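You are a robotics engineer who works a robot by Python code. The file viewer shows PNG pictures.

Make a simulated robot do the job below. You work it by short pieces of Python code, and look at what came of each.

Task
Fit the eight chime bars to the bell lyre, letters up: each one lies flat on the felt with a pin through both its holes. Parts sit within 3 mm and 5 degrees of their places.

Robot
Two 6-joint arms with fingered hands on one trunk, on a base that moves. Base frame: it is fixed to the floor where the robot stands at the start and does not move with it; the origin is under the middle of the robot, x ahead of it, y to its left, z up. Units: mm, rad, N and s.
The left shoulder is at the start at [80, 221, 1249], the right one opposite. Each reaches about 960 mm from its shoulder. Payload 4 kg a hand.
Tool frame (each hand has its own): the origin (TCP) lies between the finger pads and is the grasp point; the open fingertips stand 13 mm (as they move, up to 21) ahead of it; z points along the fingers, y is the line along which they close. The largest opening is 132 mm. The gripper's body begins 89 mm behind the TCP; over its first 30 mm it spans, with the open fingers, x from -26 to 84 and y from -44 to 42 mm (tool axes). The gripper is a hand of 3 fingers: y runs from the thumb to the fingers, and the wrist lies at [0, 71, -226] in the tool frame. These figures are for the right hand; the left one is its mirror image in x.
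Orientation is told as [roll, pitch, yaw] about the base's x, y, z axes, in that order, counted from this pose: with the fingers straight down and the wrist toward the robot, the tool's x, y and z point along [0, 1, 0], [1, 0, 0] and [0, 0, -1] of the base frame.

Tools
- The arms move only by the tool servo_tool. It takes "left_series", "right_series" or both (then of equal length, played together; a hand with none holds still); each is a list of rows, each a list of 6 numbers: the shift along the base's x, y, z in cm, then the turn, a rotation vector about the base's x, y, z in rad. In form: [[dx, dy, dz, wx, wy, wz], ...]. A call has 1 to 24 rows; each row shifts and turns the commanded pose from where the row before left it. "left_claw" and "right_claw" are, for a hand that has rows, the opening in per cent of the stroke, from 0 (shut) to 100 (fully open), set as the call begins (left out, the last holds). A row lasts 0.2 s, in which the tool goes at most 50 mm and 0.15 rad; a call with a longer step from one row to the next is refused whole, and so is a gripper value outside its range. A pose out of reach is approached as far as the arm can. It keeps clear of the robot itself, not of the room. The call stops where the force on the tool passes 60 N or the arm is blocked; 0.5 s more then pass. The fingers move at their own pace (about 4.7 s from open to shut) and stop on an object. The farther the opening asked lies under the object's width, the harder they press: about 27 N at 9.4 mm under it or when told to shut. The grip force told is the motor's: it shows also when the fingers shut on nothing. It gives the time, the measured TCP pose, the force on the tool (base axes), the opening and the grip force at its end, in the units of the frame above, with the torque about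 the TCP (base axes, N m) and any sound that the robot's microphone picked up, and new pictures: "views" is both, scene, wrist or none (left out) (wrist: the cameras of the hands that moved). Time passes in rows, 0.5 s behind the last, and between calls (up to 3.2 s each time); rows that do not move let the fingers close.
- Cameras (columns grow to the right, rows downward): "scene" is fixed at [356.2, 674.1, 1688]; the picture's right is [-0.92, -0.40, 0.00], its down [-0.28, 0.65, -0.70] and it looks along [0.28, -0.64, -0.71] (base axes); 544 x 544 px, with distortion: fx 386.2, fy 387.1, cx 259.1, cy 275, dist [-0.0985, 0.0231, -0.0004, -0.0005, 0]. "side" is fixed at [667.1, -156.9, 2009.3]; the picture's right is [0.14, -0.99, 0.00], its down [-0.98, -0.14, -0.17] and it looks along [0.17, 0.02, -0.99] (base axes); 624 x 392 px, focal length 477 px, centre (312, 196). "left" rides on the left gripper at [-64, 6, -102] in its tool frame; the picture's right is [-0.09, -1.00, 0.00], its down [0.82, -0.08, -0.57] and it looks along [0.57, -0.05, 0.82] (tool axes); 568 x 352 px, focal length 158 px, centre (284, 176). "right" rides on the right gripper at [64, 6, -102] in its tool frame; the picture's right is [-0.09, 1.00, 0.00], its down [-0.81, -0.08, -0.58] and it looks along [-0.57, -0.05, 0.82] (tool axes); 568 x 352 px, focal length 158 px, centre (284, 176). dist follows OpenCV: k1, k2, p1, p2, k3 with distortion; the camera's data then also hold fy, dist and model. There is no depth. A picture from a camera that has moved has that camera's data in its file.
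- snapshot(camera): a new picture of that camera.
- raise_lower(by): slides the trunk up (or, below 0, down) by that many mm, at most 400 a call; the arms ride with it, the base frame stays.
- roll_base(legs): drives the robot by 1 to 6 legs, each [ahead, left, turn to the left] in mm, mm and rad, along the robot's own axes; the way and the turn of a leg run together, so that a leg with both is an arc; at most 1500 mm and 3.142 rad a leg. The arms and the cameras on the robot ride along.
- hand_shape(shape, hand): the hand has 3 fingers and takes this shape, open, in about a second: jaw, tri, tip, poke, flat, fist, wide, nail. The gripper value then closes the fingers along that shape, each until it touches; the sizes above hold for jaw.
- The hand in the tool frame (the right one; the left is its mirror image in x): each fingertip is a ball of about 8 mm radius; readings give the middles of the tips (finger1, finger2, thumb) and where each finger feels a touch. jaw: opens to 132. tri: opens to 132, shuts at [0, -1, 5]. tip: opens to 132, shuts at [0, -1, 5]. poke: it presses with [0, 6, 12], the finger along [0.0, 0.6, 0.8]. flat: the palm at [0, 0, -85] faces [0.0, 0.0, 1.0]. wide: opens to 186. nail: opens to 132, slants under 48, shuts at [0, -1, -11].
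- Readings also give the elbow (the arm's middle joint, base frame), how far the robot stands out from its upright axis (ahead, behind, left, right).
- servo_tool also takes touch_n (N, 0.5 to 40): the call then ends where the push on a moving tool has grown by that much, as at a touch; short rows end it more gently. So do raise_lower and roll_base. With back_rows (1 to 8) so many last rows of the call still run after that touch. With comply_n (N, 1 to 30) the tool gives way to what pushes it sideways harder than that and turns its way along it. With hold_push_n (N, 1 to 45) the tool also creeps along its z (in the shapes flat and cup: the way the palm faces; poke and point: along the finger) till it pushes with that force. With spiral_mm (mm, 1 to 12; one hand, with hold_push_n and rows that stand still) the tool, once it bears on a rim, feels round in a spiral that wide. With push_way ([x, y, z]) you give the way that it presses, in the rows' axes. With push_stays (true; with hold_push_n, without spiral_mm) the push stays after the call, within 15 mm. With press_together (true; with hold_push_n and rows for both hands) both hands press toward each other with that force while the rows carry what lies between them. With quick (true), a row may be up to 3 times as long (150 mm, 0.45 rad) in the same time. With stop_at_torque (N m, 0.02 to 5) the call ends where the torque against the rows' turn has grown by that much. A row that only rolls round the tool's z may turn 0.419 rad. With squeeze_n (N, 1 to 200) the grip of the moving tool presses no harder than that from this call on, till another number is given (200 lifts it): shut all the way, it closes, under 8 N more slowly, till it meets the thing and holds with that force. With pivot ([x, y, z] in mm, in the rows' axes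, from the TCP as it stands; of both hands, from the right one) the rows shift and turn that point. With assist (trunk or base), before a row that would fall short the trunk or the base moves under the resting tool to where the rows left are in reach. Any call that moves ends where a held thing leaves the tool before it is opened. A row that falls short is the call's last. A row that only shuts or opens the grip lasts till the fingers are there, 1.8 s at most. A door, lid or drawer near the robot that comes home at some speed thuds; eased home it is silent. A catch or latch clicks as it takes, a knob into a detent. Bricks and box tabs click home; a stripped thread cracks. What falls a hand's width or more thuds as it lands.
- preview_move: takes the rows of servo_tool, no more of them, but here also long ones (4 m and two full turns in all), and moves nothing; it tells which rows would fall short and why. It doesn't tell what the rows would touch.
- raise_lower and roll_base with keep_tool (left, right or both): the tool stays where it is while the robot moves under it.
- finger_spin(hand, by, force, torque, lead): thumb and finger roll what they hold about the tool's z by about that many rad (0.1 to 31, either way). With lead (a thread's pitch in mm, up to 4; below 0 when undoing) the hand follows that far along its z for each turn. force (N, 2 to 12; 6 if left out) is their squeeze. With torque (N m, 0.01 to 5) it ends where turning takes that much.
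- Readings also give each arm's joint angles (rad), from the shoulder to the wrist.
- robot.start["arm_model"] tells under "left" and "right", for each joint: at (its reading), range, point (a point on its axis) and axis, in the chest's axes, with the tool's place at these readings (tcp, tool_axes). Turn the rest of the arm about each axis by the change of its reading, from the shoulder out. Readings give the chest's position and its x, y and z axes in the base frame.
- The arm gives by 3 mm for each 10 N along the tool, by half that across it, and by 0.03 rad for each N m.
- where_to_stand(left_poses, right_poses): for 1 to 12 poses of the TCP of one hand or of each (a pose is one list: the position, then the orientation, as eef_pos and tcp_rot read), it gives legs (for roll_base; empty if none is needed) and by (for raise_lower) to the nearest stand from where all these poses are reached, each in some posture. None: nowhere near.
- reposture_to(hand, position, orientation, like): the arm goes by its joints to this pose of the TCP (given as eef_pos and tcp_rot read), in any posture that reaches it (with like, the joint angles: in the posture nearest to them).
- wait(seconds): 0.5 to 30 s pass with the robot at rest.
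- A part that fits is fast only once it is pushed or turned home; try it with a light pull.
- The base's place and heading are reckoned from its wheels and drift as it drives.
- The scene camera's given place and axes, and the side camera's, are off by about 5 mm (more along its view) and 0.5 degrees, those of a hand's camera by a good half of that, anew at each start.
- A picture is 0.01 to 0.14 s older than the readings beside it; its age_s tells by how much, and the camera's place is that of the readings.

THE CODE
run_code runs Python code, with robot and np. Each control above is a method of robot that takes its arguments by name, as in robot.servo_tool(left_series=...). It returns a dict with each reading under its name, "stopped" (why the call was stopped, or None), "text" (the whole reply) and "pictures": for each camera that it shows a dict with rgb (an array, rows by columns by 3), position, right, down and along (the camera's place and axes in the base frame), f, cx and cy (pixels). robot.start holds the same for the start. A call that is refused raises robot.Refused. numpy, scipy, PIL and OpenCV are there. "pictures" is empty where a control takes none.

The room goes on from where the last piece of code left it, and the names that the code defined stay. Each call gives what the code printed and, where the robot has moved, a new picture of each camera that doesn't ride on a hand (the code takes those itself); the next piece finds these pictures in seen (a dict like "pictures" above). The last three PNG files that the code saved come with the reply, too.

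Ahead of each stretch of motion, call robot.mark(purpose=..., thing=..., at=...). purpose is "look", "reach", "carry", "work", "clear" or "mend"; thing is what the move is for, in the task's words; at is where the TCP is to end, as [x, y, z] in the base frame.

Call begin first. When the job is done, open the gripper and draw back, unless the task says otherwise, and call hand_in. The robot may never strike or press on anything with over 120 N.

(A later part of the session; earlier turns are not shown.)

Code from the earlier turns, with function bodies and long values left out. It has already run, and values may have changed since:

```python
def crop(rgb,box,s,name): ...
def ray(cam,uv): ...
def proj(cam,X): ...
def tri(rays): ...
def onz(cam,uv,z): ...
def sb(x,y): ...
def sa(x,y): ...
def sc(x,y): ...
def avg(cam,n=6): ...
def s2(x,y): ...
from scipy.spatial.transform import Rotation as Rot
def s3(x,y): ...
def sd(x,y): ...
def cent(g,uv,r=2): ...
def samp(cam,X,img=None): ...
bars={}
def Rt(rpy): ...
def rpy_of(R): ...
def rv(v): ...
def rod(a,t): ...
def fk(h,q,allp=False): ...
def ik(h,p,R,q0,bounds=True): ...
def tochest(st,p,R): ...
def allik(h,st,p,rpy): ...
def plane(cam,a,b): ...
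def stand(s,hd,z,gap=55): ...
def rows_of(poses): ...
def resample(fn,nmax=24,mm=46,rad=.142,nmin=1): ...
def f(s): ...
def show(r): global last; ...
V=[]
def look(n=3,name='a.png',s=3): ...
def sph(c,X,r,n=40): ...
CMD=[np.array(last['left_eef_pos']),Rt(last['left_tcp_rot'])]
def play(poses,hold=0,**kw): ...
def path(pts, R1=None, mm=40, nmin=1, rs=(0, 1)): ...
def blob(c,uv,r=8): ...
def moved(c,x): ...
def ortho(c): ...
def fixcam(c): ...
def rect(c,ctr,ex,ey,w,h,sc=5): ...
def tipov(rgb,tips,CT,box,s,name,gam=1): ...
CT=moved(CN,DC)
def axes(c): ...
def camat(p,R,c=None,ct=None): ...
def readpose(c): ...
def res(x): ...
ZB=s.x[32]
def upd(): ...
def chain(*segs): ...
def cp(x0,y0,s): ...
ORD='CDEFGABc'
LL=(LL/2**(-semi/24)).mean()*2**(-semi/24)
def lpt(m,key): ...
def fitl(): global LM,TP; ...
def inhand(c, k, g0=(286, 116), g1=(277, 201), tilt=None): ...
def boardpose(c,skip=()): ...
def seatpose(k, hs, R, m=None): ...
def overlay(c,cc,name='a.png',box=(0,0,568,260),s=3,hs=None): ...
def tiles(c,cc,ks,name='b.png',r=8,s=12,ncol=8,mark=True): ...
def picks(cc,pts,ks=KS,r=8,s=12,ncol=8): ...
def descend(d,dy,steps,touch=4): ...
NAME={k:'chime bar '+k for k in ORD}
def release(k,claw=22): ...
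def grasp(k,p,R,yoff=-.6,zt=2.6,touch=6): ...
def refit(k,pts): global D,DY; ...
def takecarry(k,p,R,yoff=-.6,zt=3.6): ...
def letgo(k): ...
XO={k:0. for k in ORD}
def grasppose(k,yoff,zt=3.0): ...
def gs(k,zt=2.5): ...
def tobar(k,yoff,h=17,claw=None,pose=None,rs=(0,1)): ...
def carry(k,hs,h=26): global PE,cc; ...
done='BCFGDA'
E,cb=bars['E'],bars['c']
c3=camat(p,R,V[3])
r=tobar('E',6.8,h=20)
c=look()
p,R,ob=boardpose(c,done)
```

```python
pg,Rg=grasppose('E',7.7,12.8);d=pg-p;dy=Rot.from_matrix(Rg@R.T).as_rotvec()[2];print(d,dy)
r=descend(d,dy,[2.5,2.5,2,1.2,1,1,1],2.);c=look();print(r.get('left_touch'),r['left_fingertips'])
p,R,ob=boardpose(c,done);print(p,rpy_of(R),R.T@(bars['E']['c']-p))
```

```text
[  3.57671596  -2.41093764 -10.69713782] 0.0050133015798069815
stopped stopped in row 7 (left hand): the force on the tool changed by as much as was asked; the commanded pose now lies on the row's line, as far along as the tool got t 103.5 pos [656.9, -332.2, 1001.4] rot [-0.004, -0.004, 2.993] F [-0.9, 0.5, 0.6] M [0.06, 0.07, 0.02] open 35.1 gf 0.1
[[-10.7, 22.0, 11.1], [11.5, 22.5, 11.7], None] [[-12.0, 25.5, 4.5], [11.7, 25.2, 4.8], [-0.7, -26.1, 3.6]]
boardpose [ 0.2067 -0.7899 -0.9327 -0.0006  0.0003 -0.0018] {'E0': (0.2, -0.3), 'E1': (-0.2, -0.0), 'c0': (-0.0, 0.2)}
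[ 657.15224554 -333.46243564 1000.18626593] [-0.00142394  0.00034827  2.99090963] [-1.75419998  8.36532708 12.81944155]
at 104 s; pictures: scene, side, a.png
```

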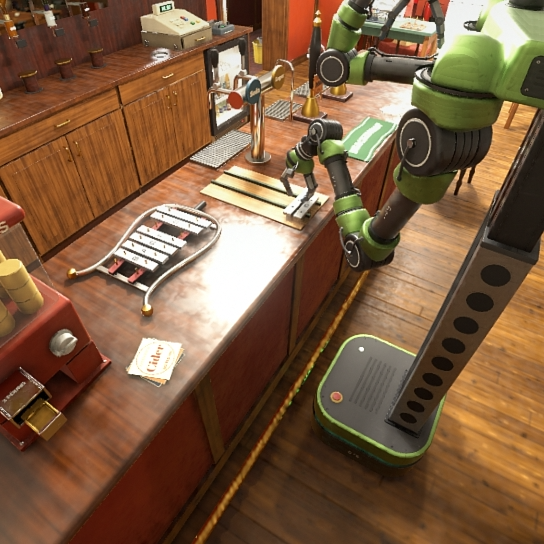

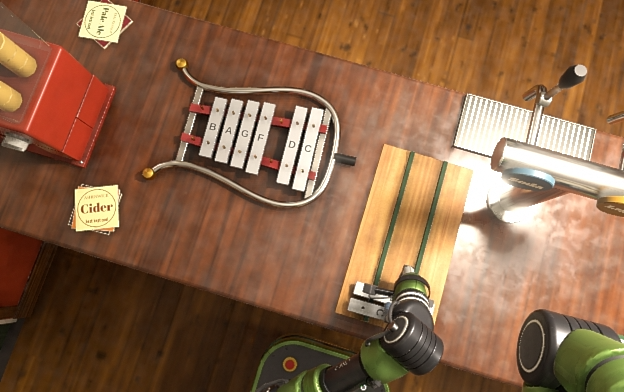

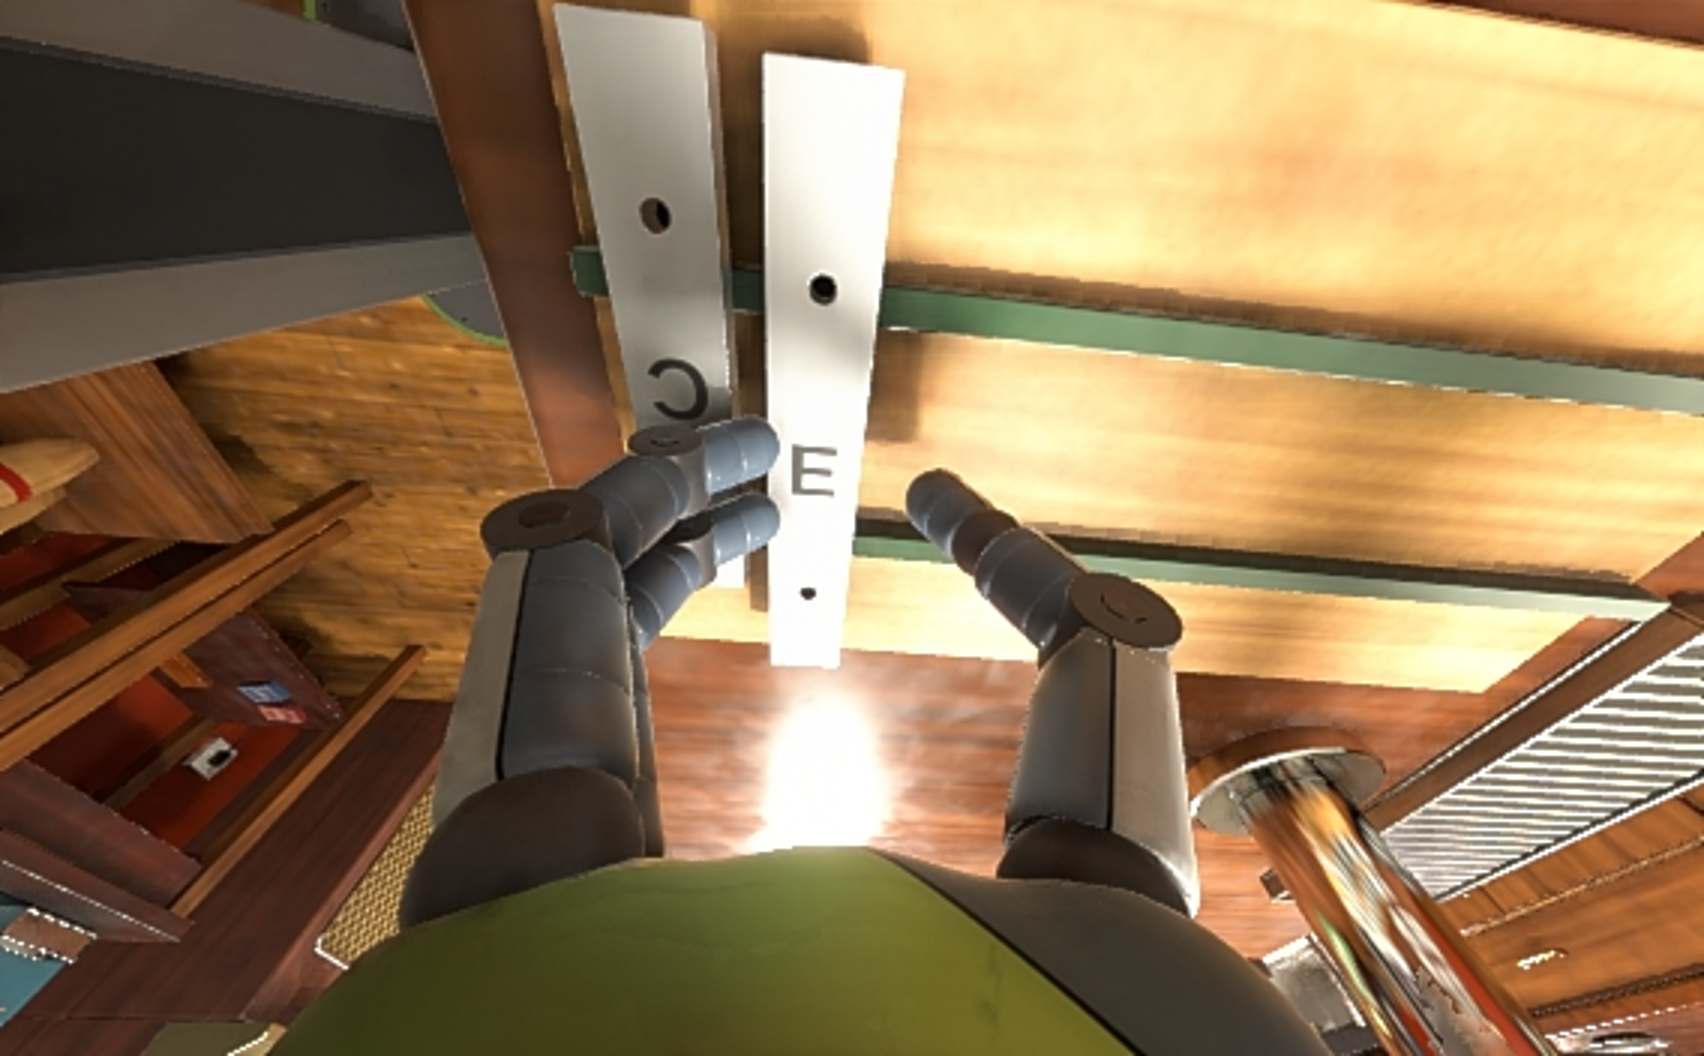

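```python
n=bars['E']['n'];p0=CMD[0].copy()
robot.mark(purpose='work',thing=NAME['E'],at=[float(x) for x in p0+n*18])
r=play([(p0+n*s+[0,0,-z],CMD[1]) for s,z in [(1.5,.3),(5,.5),(9.5,.6),(14,.6),(18,.6)]],touch_n=8);c=look();print(r.get('left_touch'))
def barintool(k,c,ctr):
    L=LL[ORD.index(k)];return inhand(c,k,g0=proj(CT,np.array(ctr)-[L/2,0,0]),g1=proj(CT,np.array(ctr)+[L/2,0,0]))
try: hs=barintool('E',c,[-1.8,8.6,12.5]);print(np.round(hs,2))
except AssertionError: print('holes not found')
```

```text
stopped None t 105.0 pos [674.1, -335.6, 1000.6] rot [-0.007, -0.006, 2.992] F [-1.1, 0.6, 1.8] M [-0.03, 0.11, -0.01] open 35.1 gf 0.1
[[-11.5, 20.8, 10.7], [12.2, 21.7, 10.8], None]
[[-47.36   6.29  13.06]
 [ 45.64   9.86  13.06]]
at 105 s; pictures: scene, side, a.png
```

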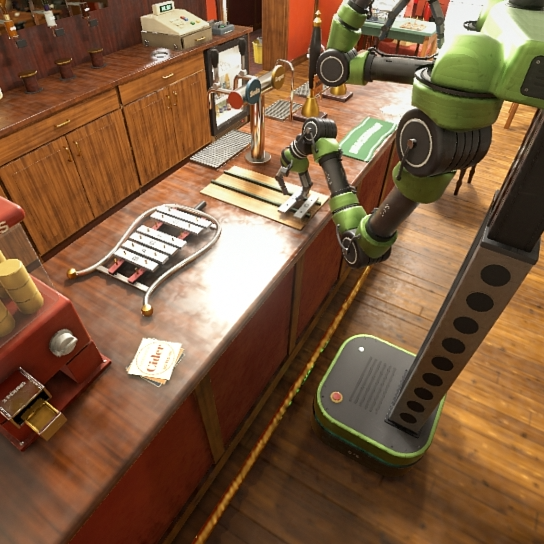

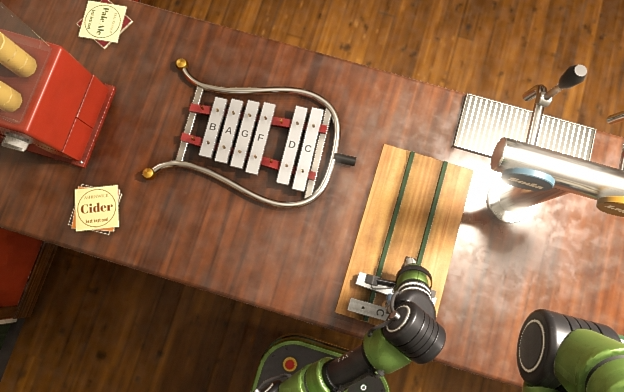

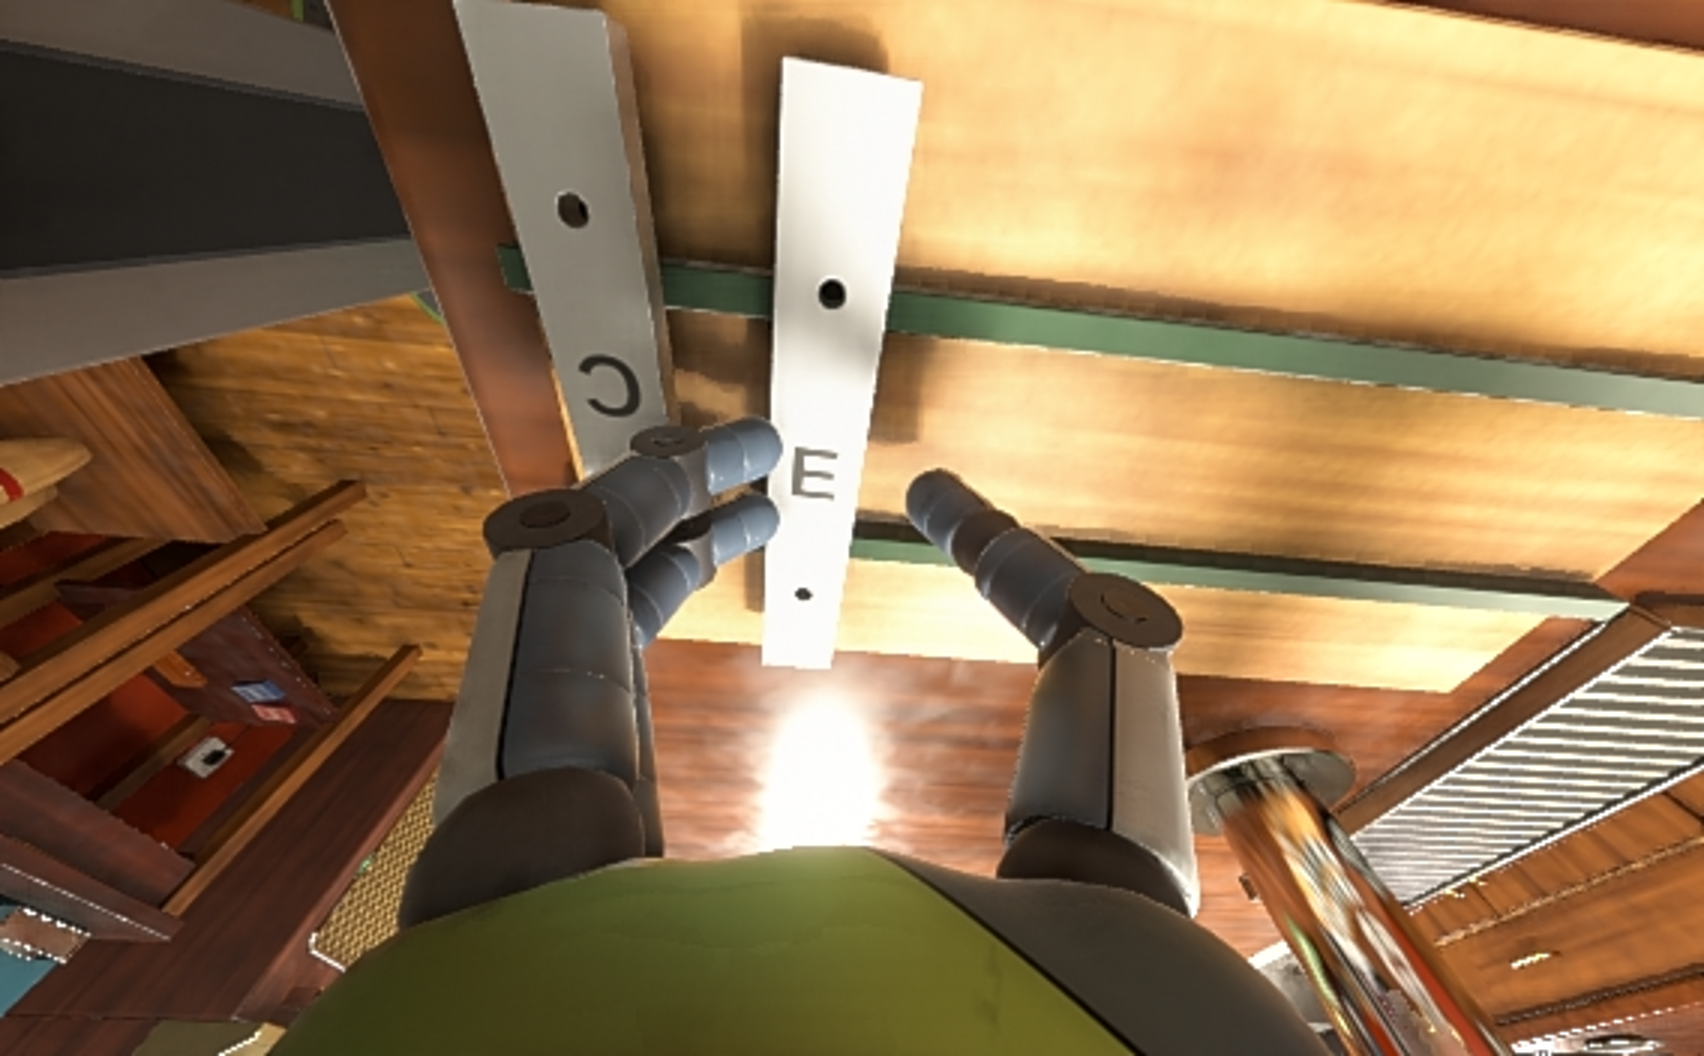

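```python
ctr=(hs[0]+hs[1])/2;d=CMD[1]@(ctr-[0,2.5,3.2]);p0=CMD[0].copy();R1=rv([0,0,-.036])@CMD[1];Rh=rv([0,0,-.018])@CMD[1];print(d)
robot.mark(purpose='reach',thing=NAME['E'],at=[float(x) for x in p0+d])
dh=d*[1,1,0]
r=play([(p0+dh*.3+[0,0,1.],Rh),(p0+dh*.85+[0,0,-.5],R1),(p0+dh+[0,0,-3.5],R1),(p0+dh+[0,0,-7],R1),(p0+d,R1)],touch_n=7)
if not r['stopped']:
    r=play([],hold=1,left_claw=12);print(r['left_fingertips'],r.get('left_touch'))
c=look();hs=inhand(c,'E',**gs('E'));print(np.round(hs,2))
```

```text
[-5.41960899  1.71864964 -9.83416684]
stopped None t 106.4 pos [670.3, -334.7, 989.8] rot [0.0, -0.002, 2.956] F [-0.1, -0.5, -0.6] M [-0.02, 0.01, 0.01] open 34.7 gf 0.0
stopped None t 107.8 pos [670.2, -334.6, 989.6] rot [0.0, -0.002, 2.954] F [0.1, 0.6, 0.7] M [-0.01, 0.0, 0.0] open 23.5 gf 22.8
[[-12.2, 19.0, 5.1], [12.5, 18.9, 4.9], [-0.5, -18.3, 2.8]] [[-12.3, 14.2, 4.1], [10.7, 14.8, 4.7], [-0.2, -11.0, 2.5]]
[[-46.78   1.69   2.38]
 [ 46.25  -0.76   2.38]]
at 108 s; pictures: scene, side, a.png
```

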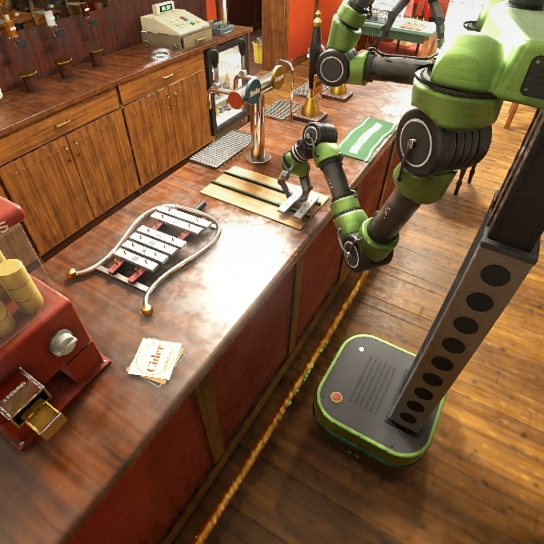

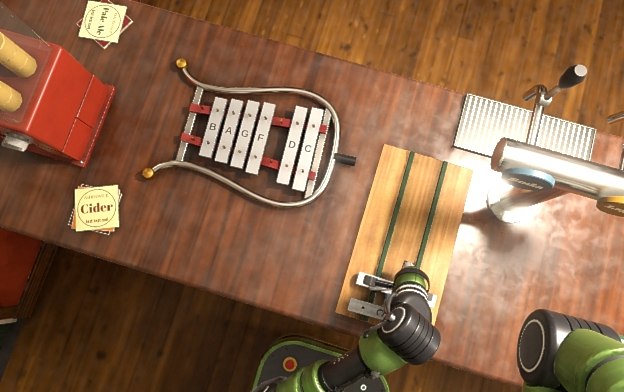

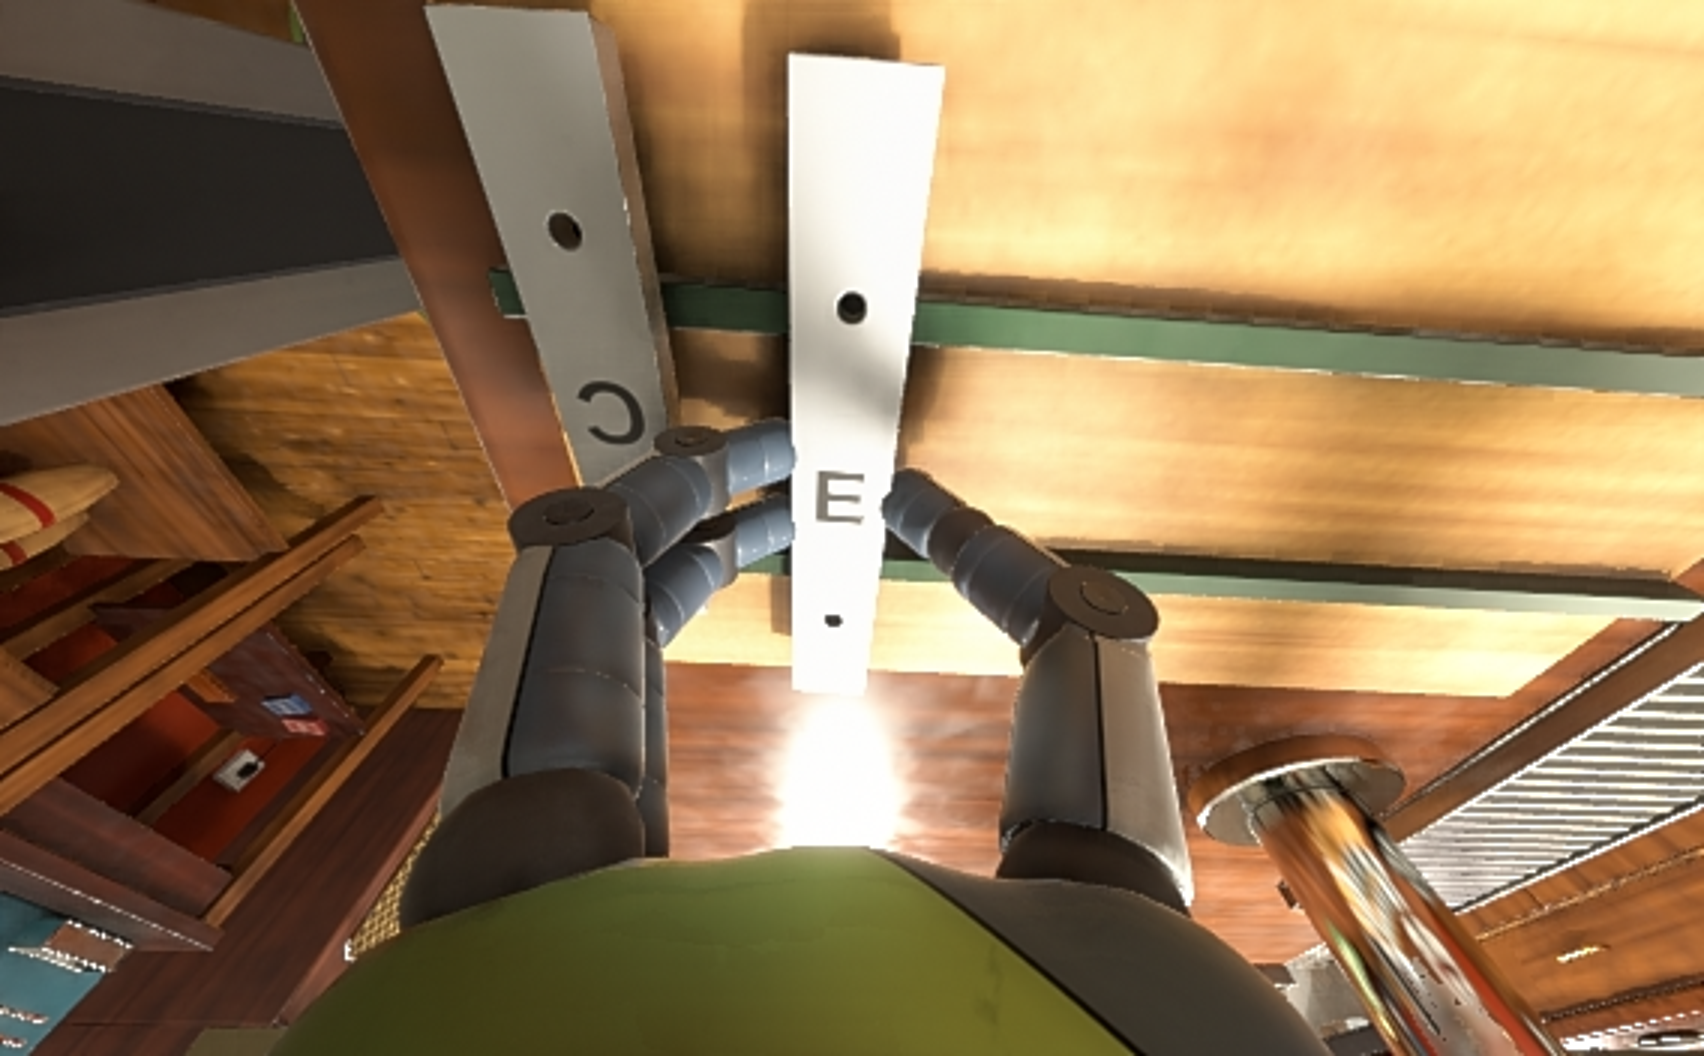

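```python
CMD[0]=CMD[0]+[-.5,.7,-.1];CMD[1]=Rt([0,0,rpy_of(CMD[1])[2]+.001]);OFFL=np.array([-.4,2.7,1.])
_gs=gs
def gs(k,zt=2.5):
    if k=='E': return dict(g0=proj(CT,[-46.7,1.,2.5]),g1=proj(CT,[46.3,-.5,2.5]))
    return _gs(k,zt)
r=carry('E',hs,25.5)
```

```text
wrist min y -320.1622874643975
stopped None t 112.3 pos [951.9, -31.4, 1019.1] rot [-0.006, 0.0, -1.691] F [0.4, -0.1, -0.8] M [0.02, -0.02, -0.02] open 23.5 gf 22.0
[0.028, 0.829, 0.0, 1.063, -0.724, -1.819, -1.778] [[-11.8, 14.3, 3.9], [11.0, 13.3, 4.9], [0.1, -11.9, 2.7]]
[[-47.01   1.85   2.1 ]
 [ 46.03  -0.32   2.1 ]]
at 112 s; pictures: scene, side, a.png, b.png
```

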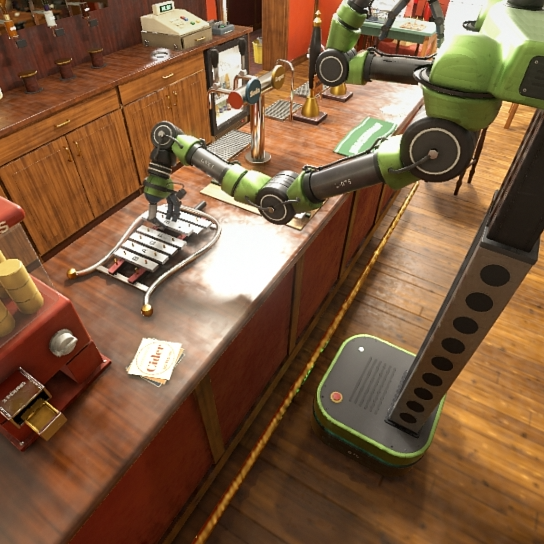

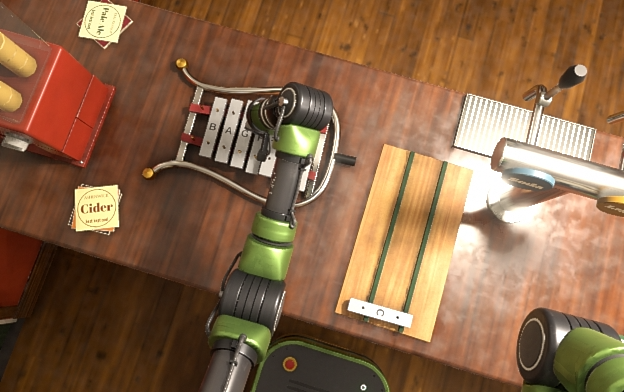

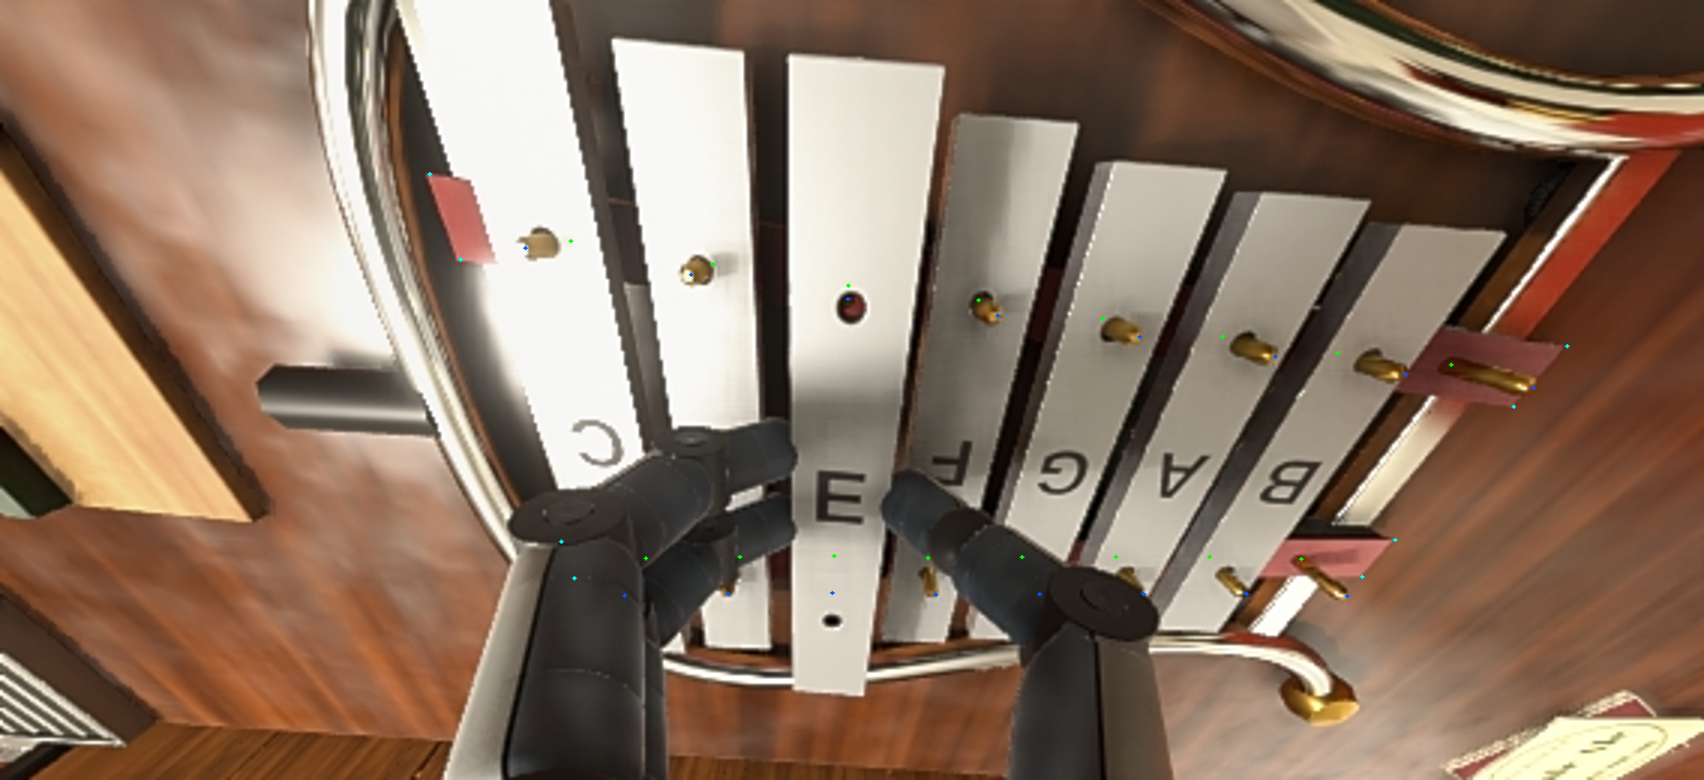

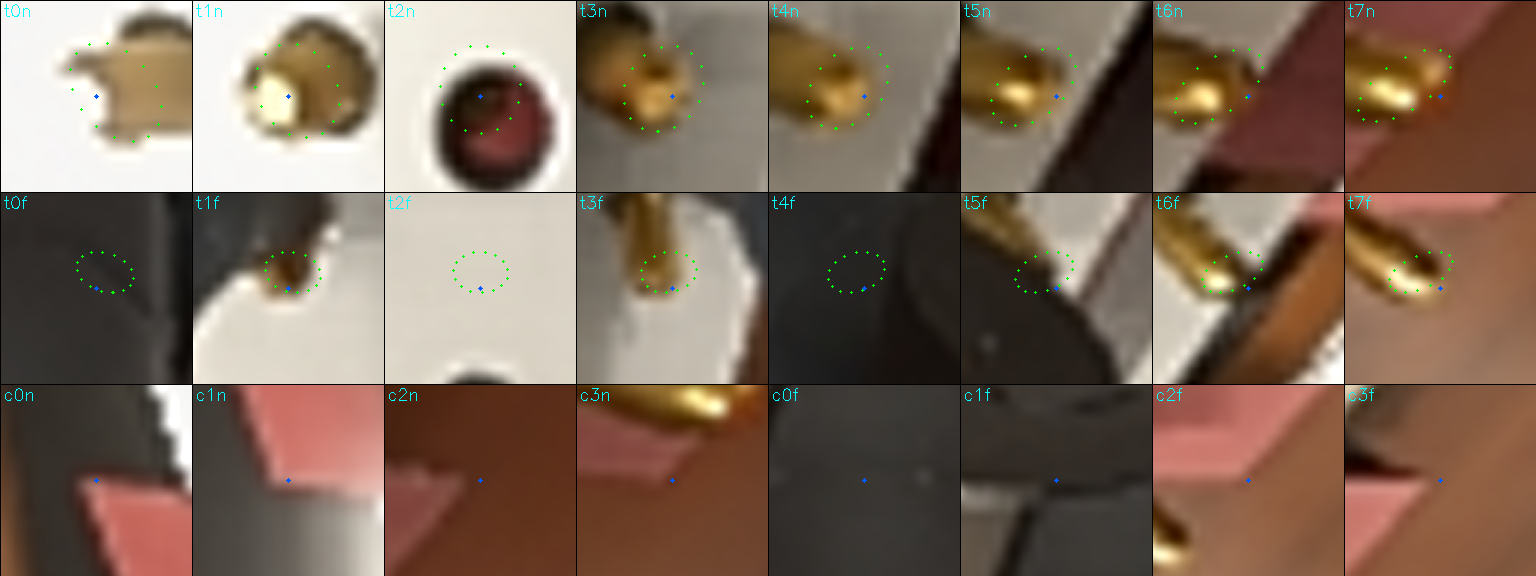

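```python
refit('E',[(84,101),(275,100),(661,100),(849,98),(1040,97),(1229,96),(279,288),(659,286),(1233,286),(1425,286),(76,478),(272,486),(467,478),(659,479),(1239,479),(1430,478)])
if np.abs(D[:2]).max()<2 and abs(DY)<.015:
    r=descend(D+[.3,-.2,12.],DY,[.7,1.3,2,2,2,2,2,2],3.5);c=look();print(r['left_touch'])
```

```text
4 [ 0.1814  0.0847 -0.4666  0.0029 -0.0006  0.0002]
5 [-0.0982 -0.1561 -0.5811  0.0041 -0.0012  0.0002]
10 [-0.4693  0.6728 -0.0371  0.0028 -0.0075  0.0004]
14 [-0.2572 -0.335  -0.0439  0.0034 -0.0002 -0.0001]
18 [-0.1783 -0.2888  0.4078  0.004  -0.0012 -0.0003]
25 [ 0.5628 -0.377   0.4055  0.002  -0.0051  0.0009]
30 [ 0.1635  0.5332  0.1838  0.0026 -0.0037 -0.0002]
37 [ 0.1176 -0.0109  0.0723  0.0036 -0.0051 -0.0004]
cost 30.640100636025362 302 [ 956.254   20.486  981.838   -0.092   36.008   20.774 -156.157   64.212 -156.13    46.107  155.724   44.1    155.781   25.896]
{('t', 0, -1): (-0.3, -0.1), ('t', 1, -1): (-0.2, -0.0), ('t', 3, -1): (-0.3, -0.1), ('t', 4, -1): (0.0, 0.0), ('t', 5, -1): (0.1, 0.0), ('t', 6, -1): (0.3, 0.1), ('t', 1, 1): (0.0, -0.0), ('t', 3, 1): (0.3, 0.1), ('t', 6, 1): (0.2, 0.0), ('t', 7, 1): (0.1, -0.0), ('c', 0, -1): (0.2, 0.3), ('c', 1, -1): (0.1, -0.3), ('c', 2, -1): (-0.1, 0.1), ('c', 3, -1): (-0.0, 0.0), ('c', 2, 1): (-0.2, -0.1), ('c', 3, 1): (-0.2, -0.0)}
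[ 951.10004772  -31.18041859 1018.77604239] [ 0.00015302  0.00403551 -1.69124936] off [0.1 1.  1. ] corr [  0.75  -1.42 -25.83] 0.004926140752163327 0.023011552433450225
stopped None t 114.3 pos [952.8, -33.6, 1006.3] rot [-0.006, 0.0, -1.691] F [-0.4, -0.3, -0.9] M [-0.01, 0.0, -0.02] open 22.6 gf 19.8
[[-11.9, 12.9, 5.0], [10.8, 12.8, 5.5], [0.2, -14.3, 4.1]]
at 114 s; pictures: scene, side, b.png, a.png
```

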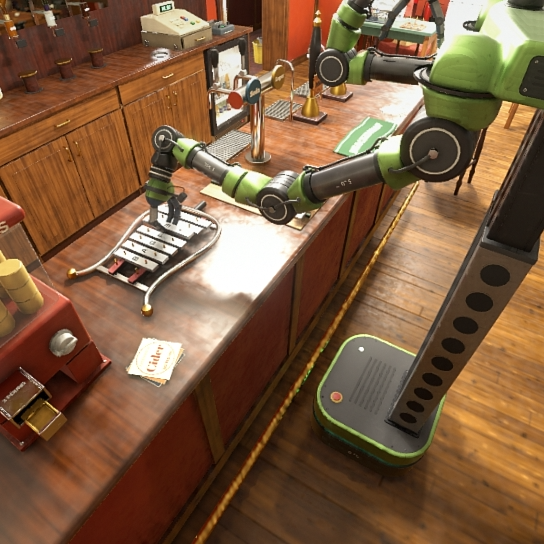

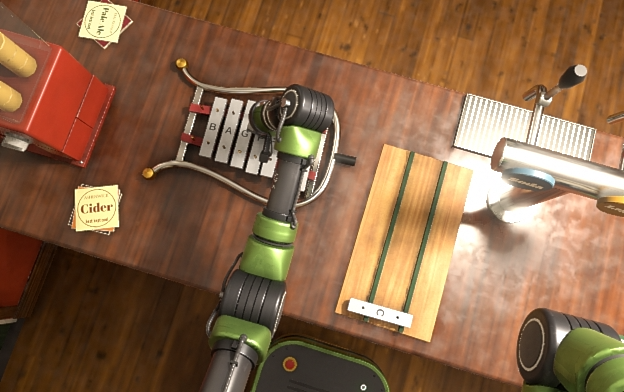

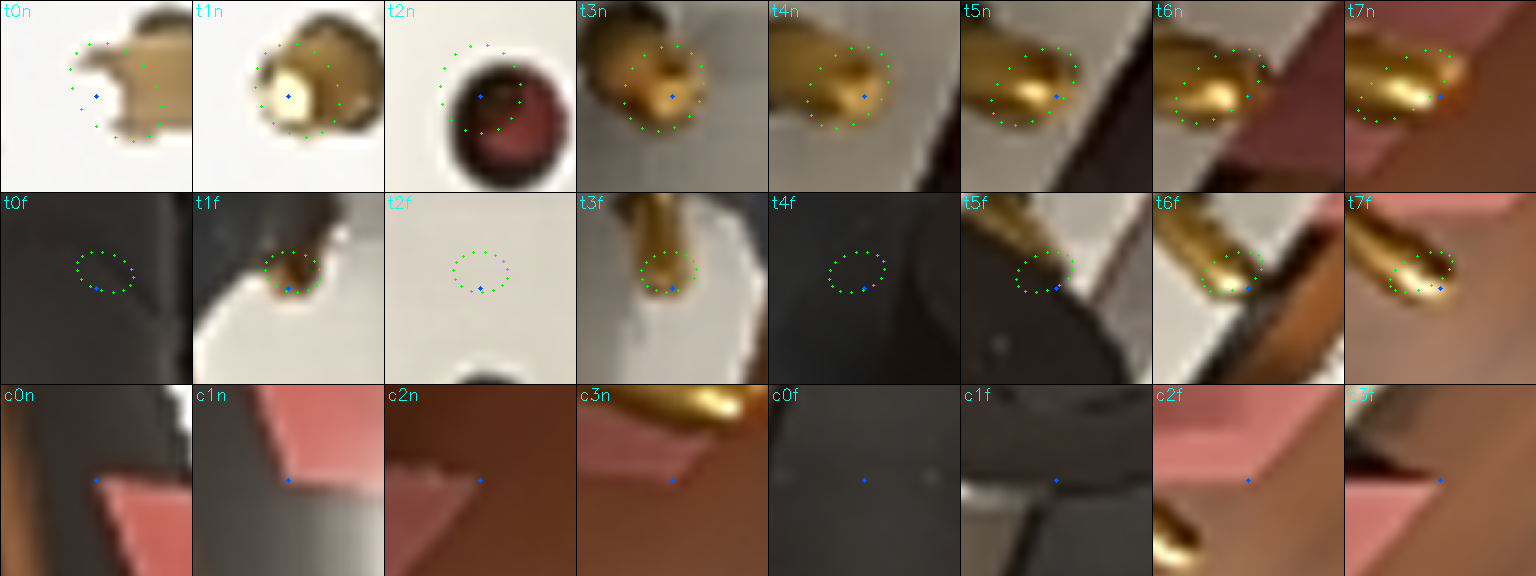

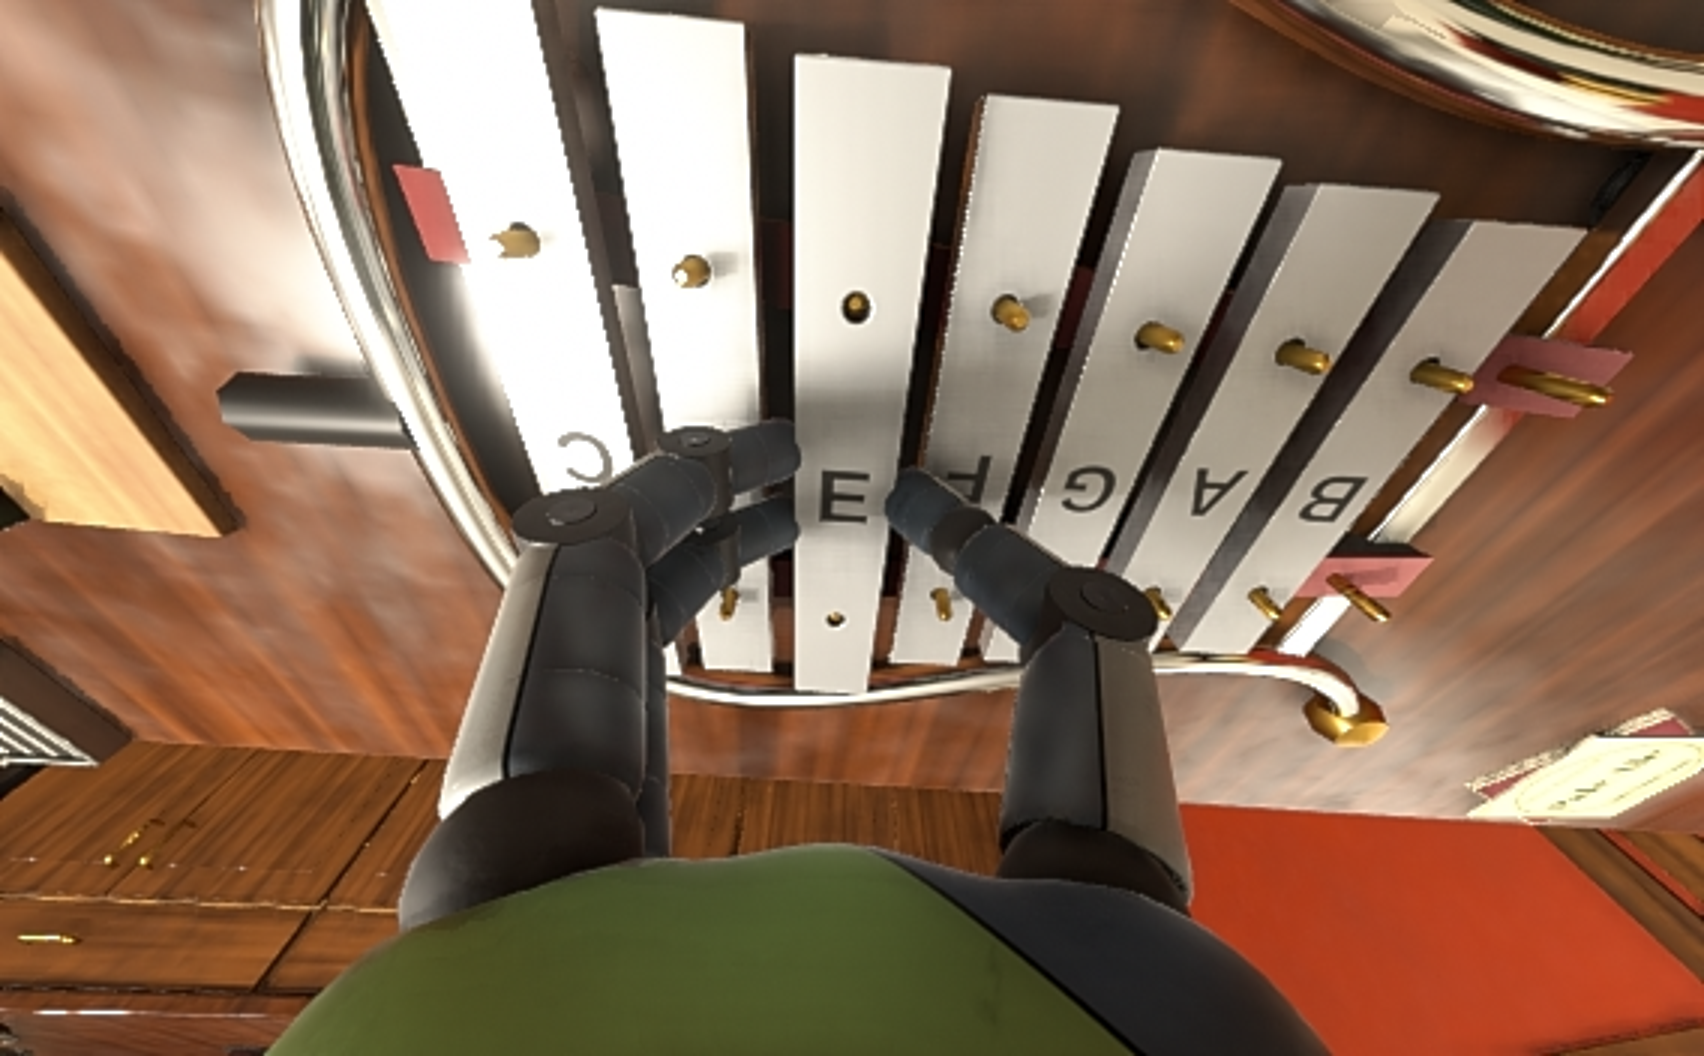

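```python
letgo('E');done='BCFGDAE'
```

```text
stopped None t 116.3 pos [952.9, -34.5, 1009.9] rot [-0.006, 0.0, -1.691] F [-0.9, -0.4, 0.1] M [-0.01, 0.0, 0.01] open 33.9 gf 0.0
None
at 116 s; pictures: scene, side, a.png
```

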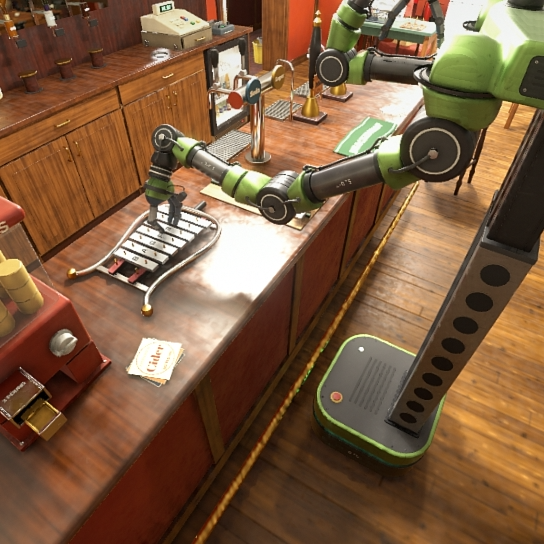

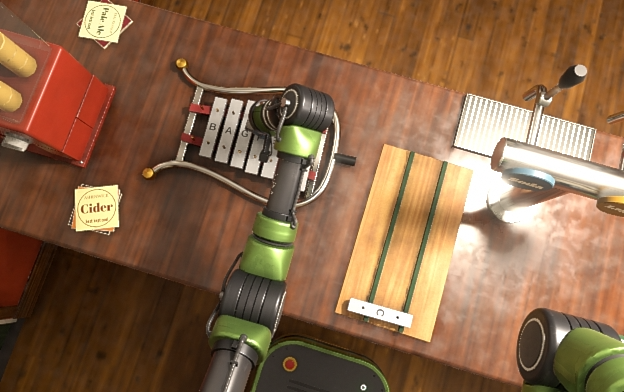

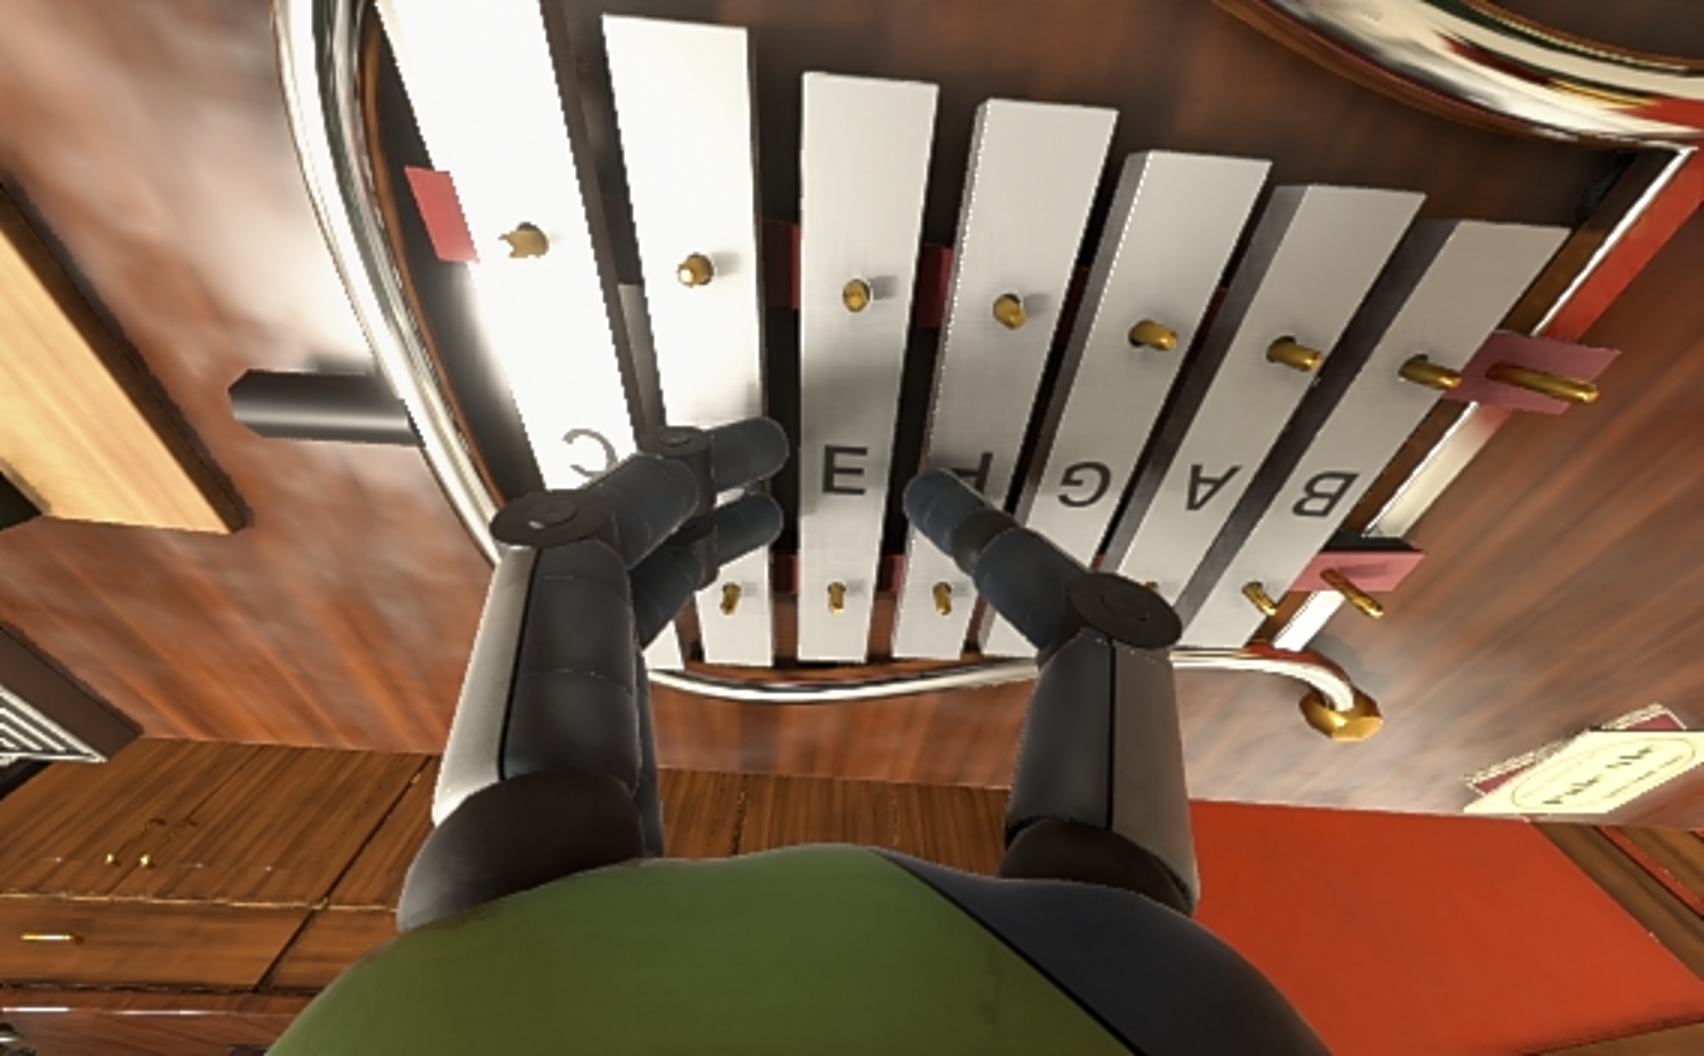

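```python
XO['c']=-3.;OFFB=np.array([-.5,.3,1.])
r=tobar('c',-.4);c=look(name='d.png')
p,R,ob=boardpose(c,done);print(p,rpy_of(R),CMD[0]-p,R.T@(bars['c']['c']-p))
if len(ob)==2 and not r['stopped']: takecarry('c',p,R,-.4,3.6)
```

```text
wrist min y -302.41471626403415
stopped None t 120.4 pos [616.9, -310.1, 1007.6] rot [-0.004, -0.001, 3.003] F [-0.3, -0.6, 0.7] M [0.0, 0.0, -0.01] open 35.5 gf 0.1
boardpose [ 0.1684 -0.5445  0.2857 -0.0001 -0.     -0.0002] {'c0': (0.0, 0.0), 'c1': (-0.0, 0.0)}
[ 616.85040416 -310.29595602 1007.70031093] [-0.00050285  0.00312608  3.00386092] [-0.61779301  2.4518183   0.66611169] [-5.10728798  0.09289905 20.33626805]
corr [ -0.12   2.15 -16.73] 0.0057
stopped None t 122.0 pos [616.9, -307.5, 991.6] rot [0.0, -0.003, 3.013] F [0.8, 0.4, -0.2] M [0.0, 0.0, 0.01] open 35.5 gf 0.1
stopped None t 123.1 pos [616.6, -307.8, 991.3] rot [0.0, -0.003, 3.013] F [-0.3, -0.4, 0.1] M [0.04, 0.0, -0.01] open 23.6 gf 22.9
[[-11.9, 20.5, 4.5], [12.6, 20.5, 5.3], [-0.2, -17.1, 3.0]] [[-11.0, 15.3, 5.2], [11.9, 14.6, 5.2], [0.3, -11.2, 2.9]]
Traceback (most recent call last):
  File "code52", line 5, in <module>
    if len(ob)==2 and not r['stopped']: takecarry('c',p,R,-.4,3.6)
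                                        ~~~~~~~~~^^^^^^^^^^^^^^^^^
  File "code38", line 5, in takecarry
    hs=inhand(c,k,**gs(k));print(np.round(hs,2))
  File "code19", line 34, in inhand
    (u0,_,o0),(u1,_,o1)=blob(c,g0,8),blob(c,g1,5);assert o0 and o1
                                                         ^^^^^^^^^
AssertionError
at 123 s; pictures: scene, side, d.png, c.png
```

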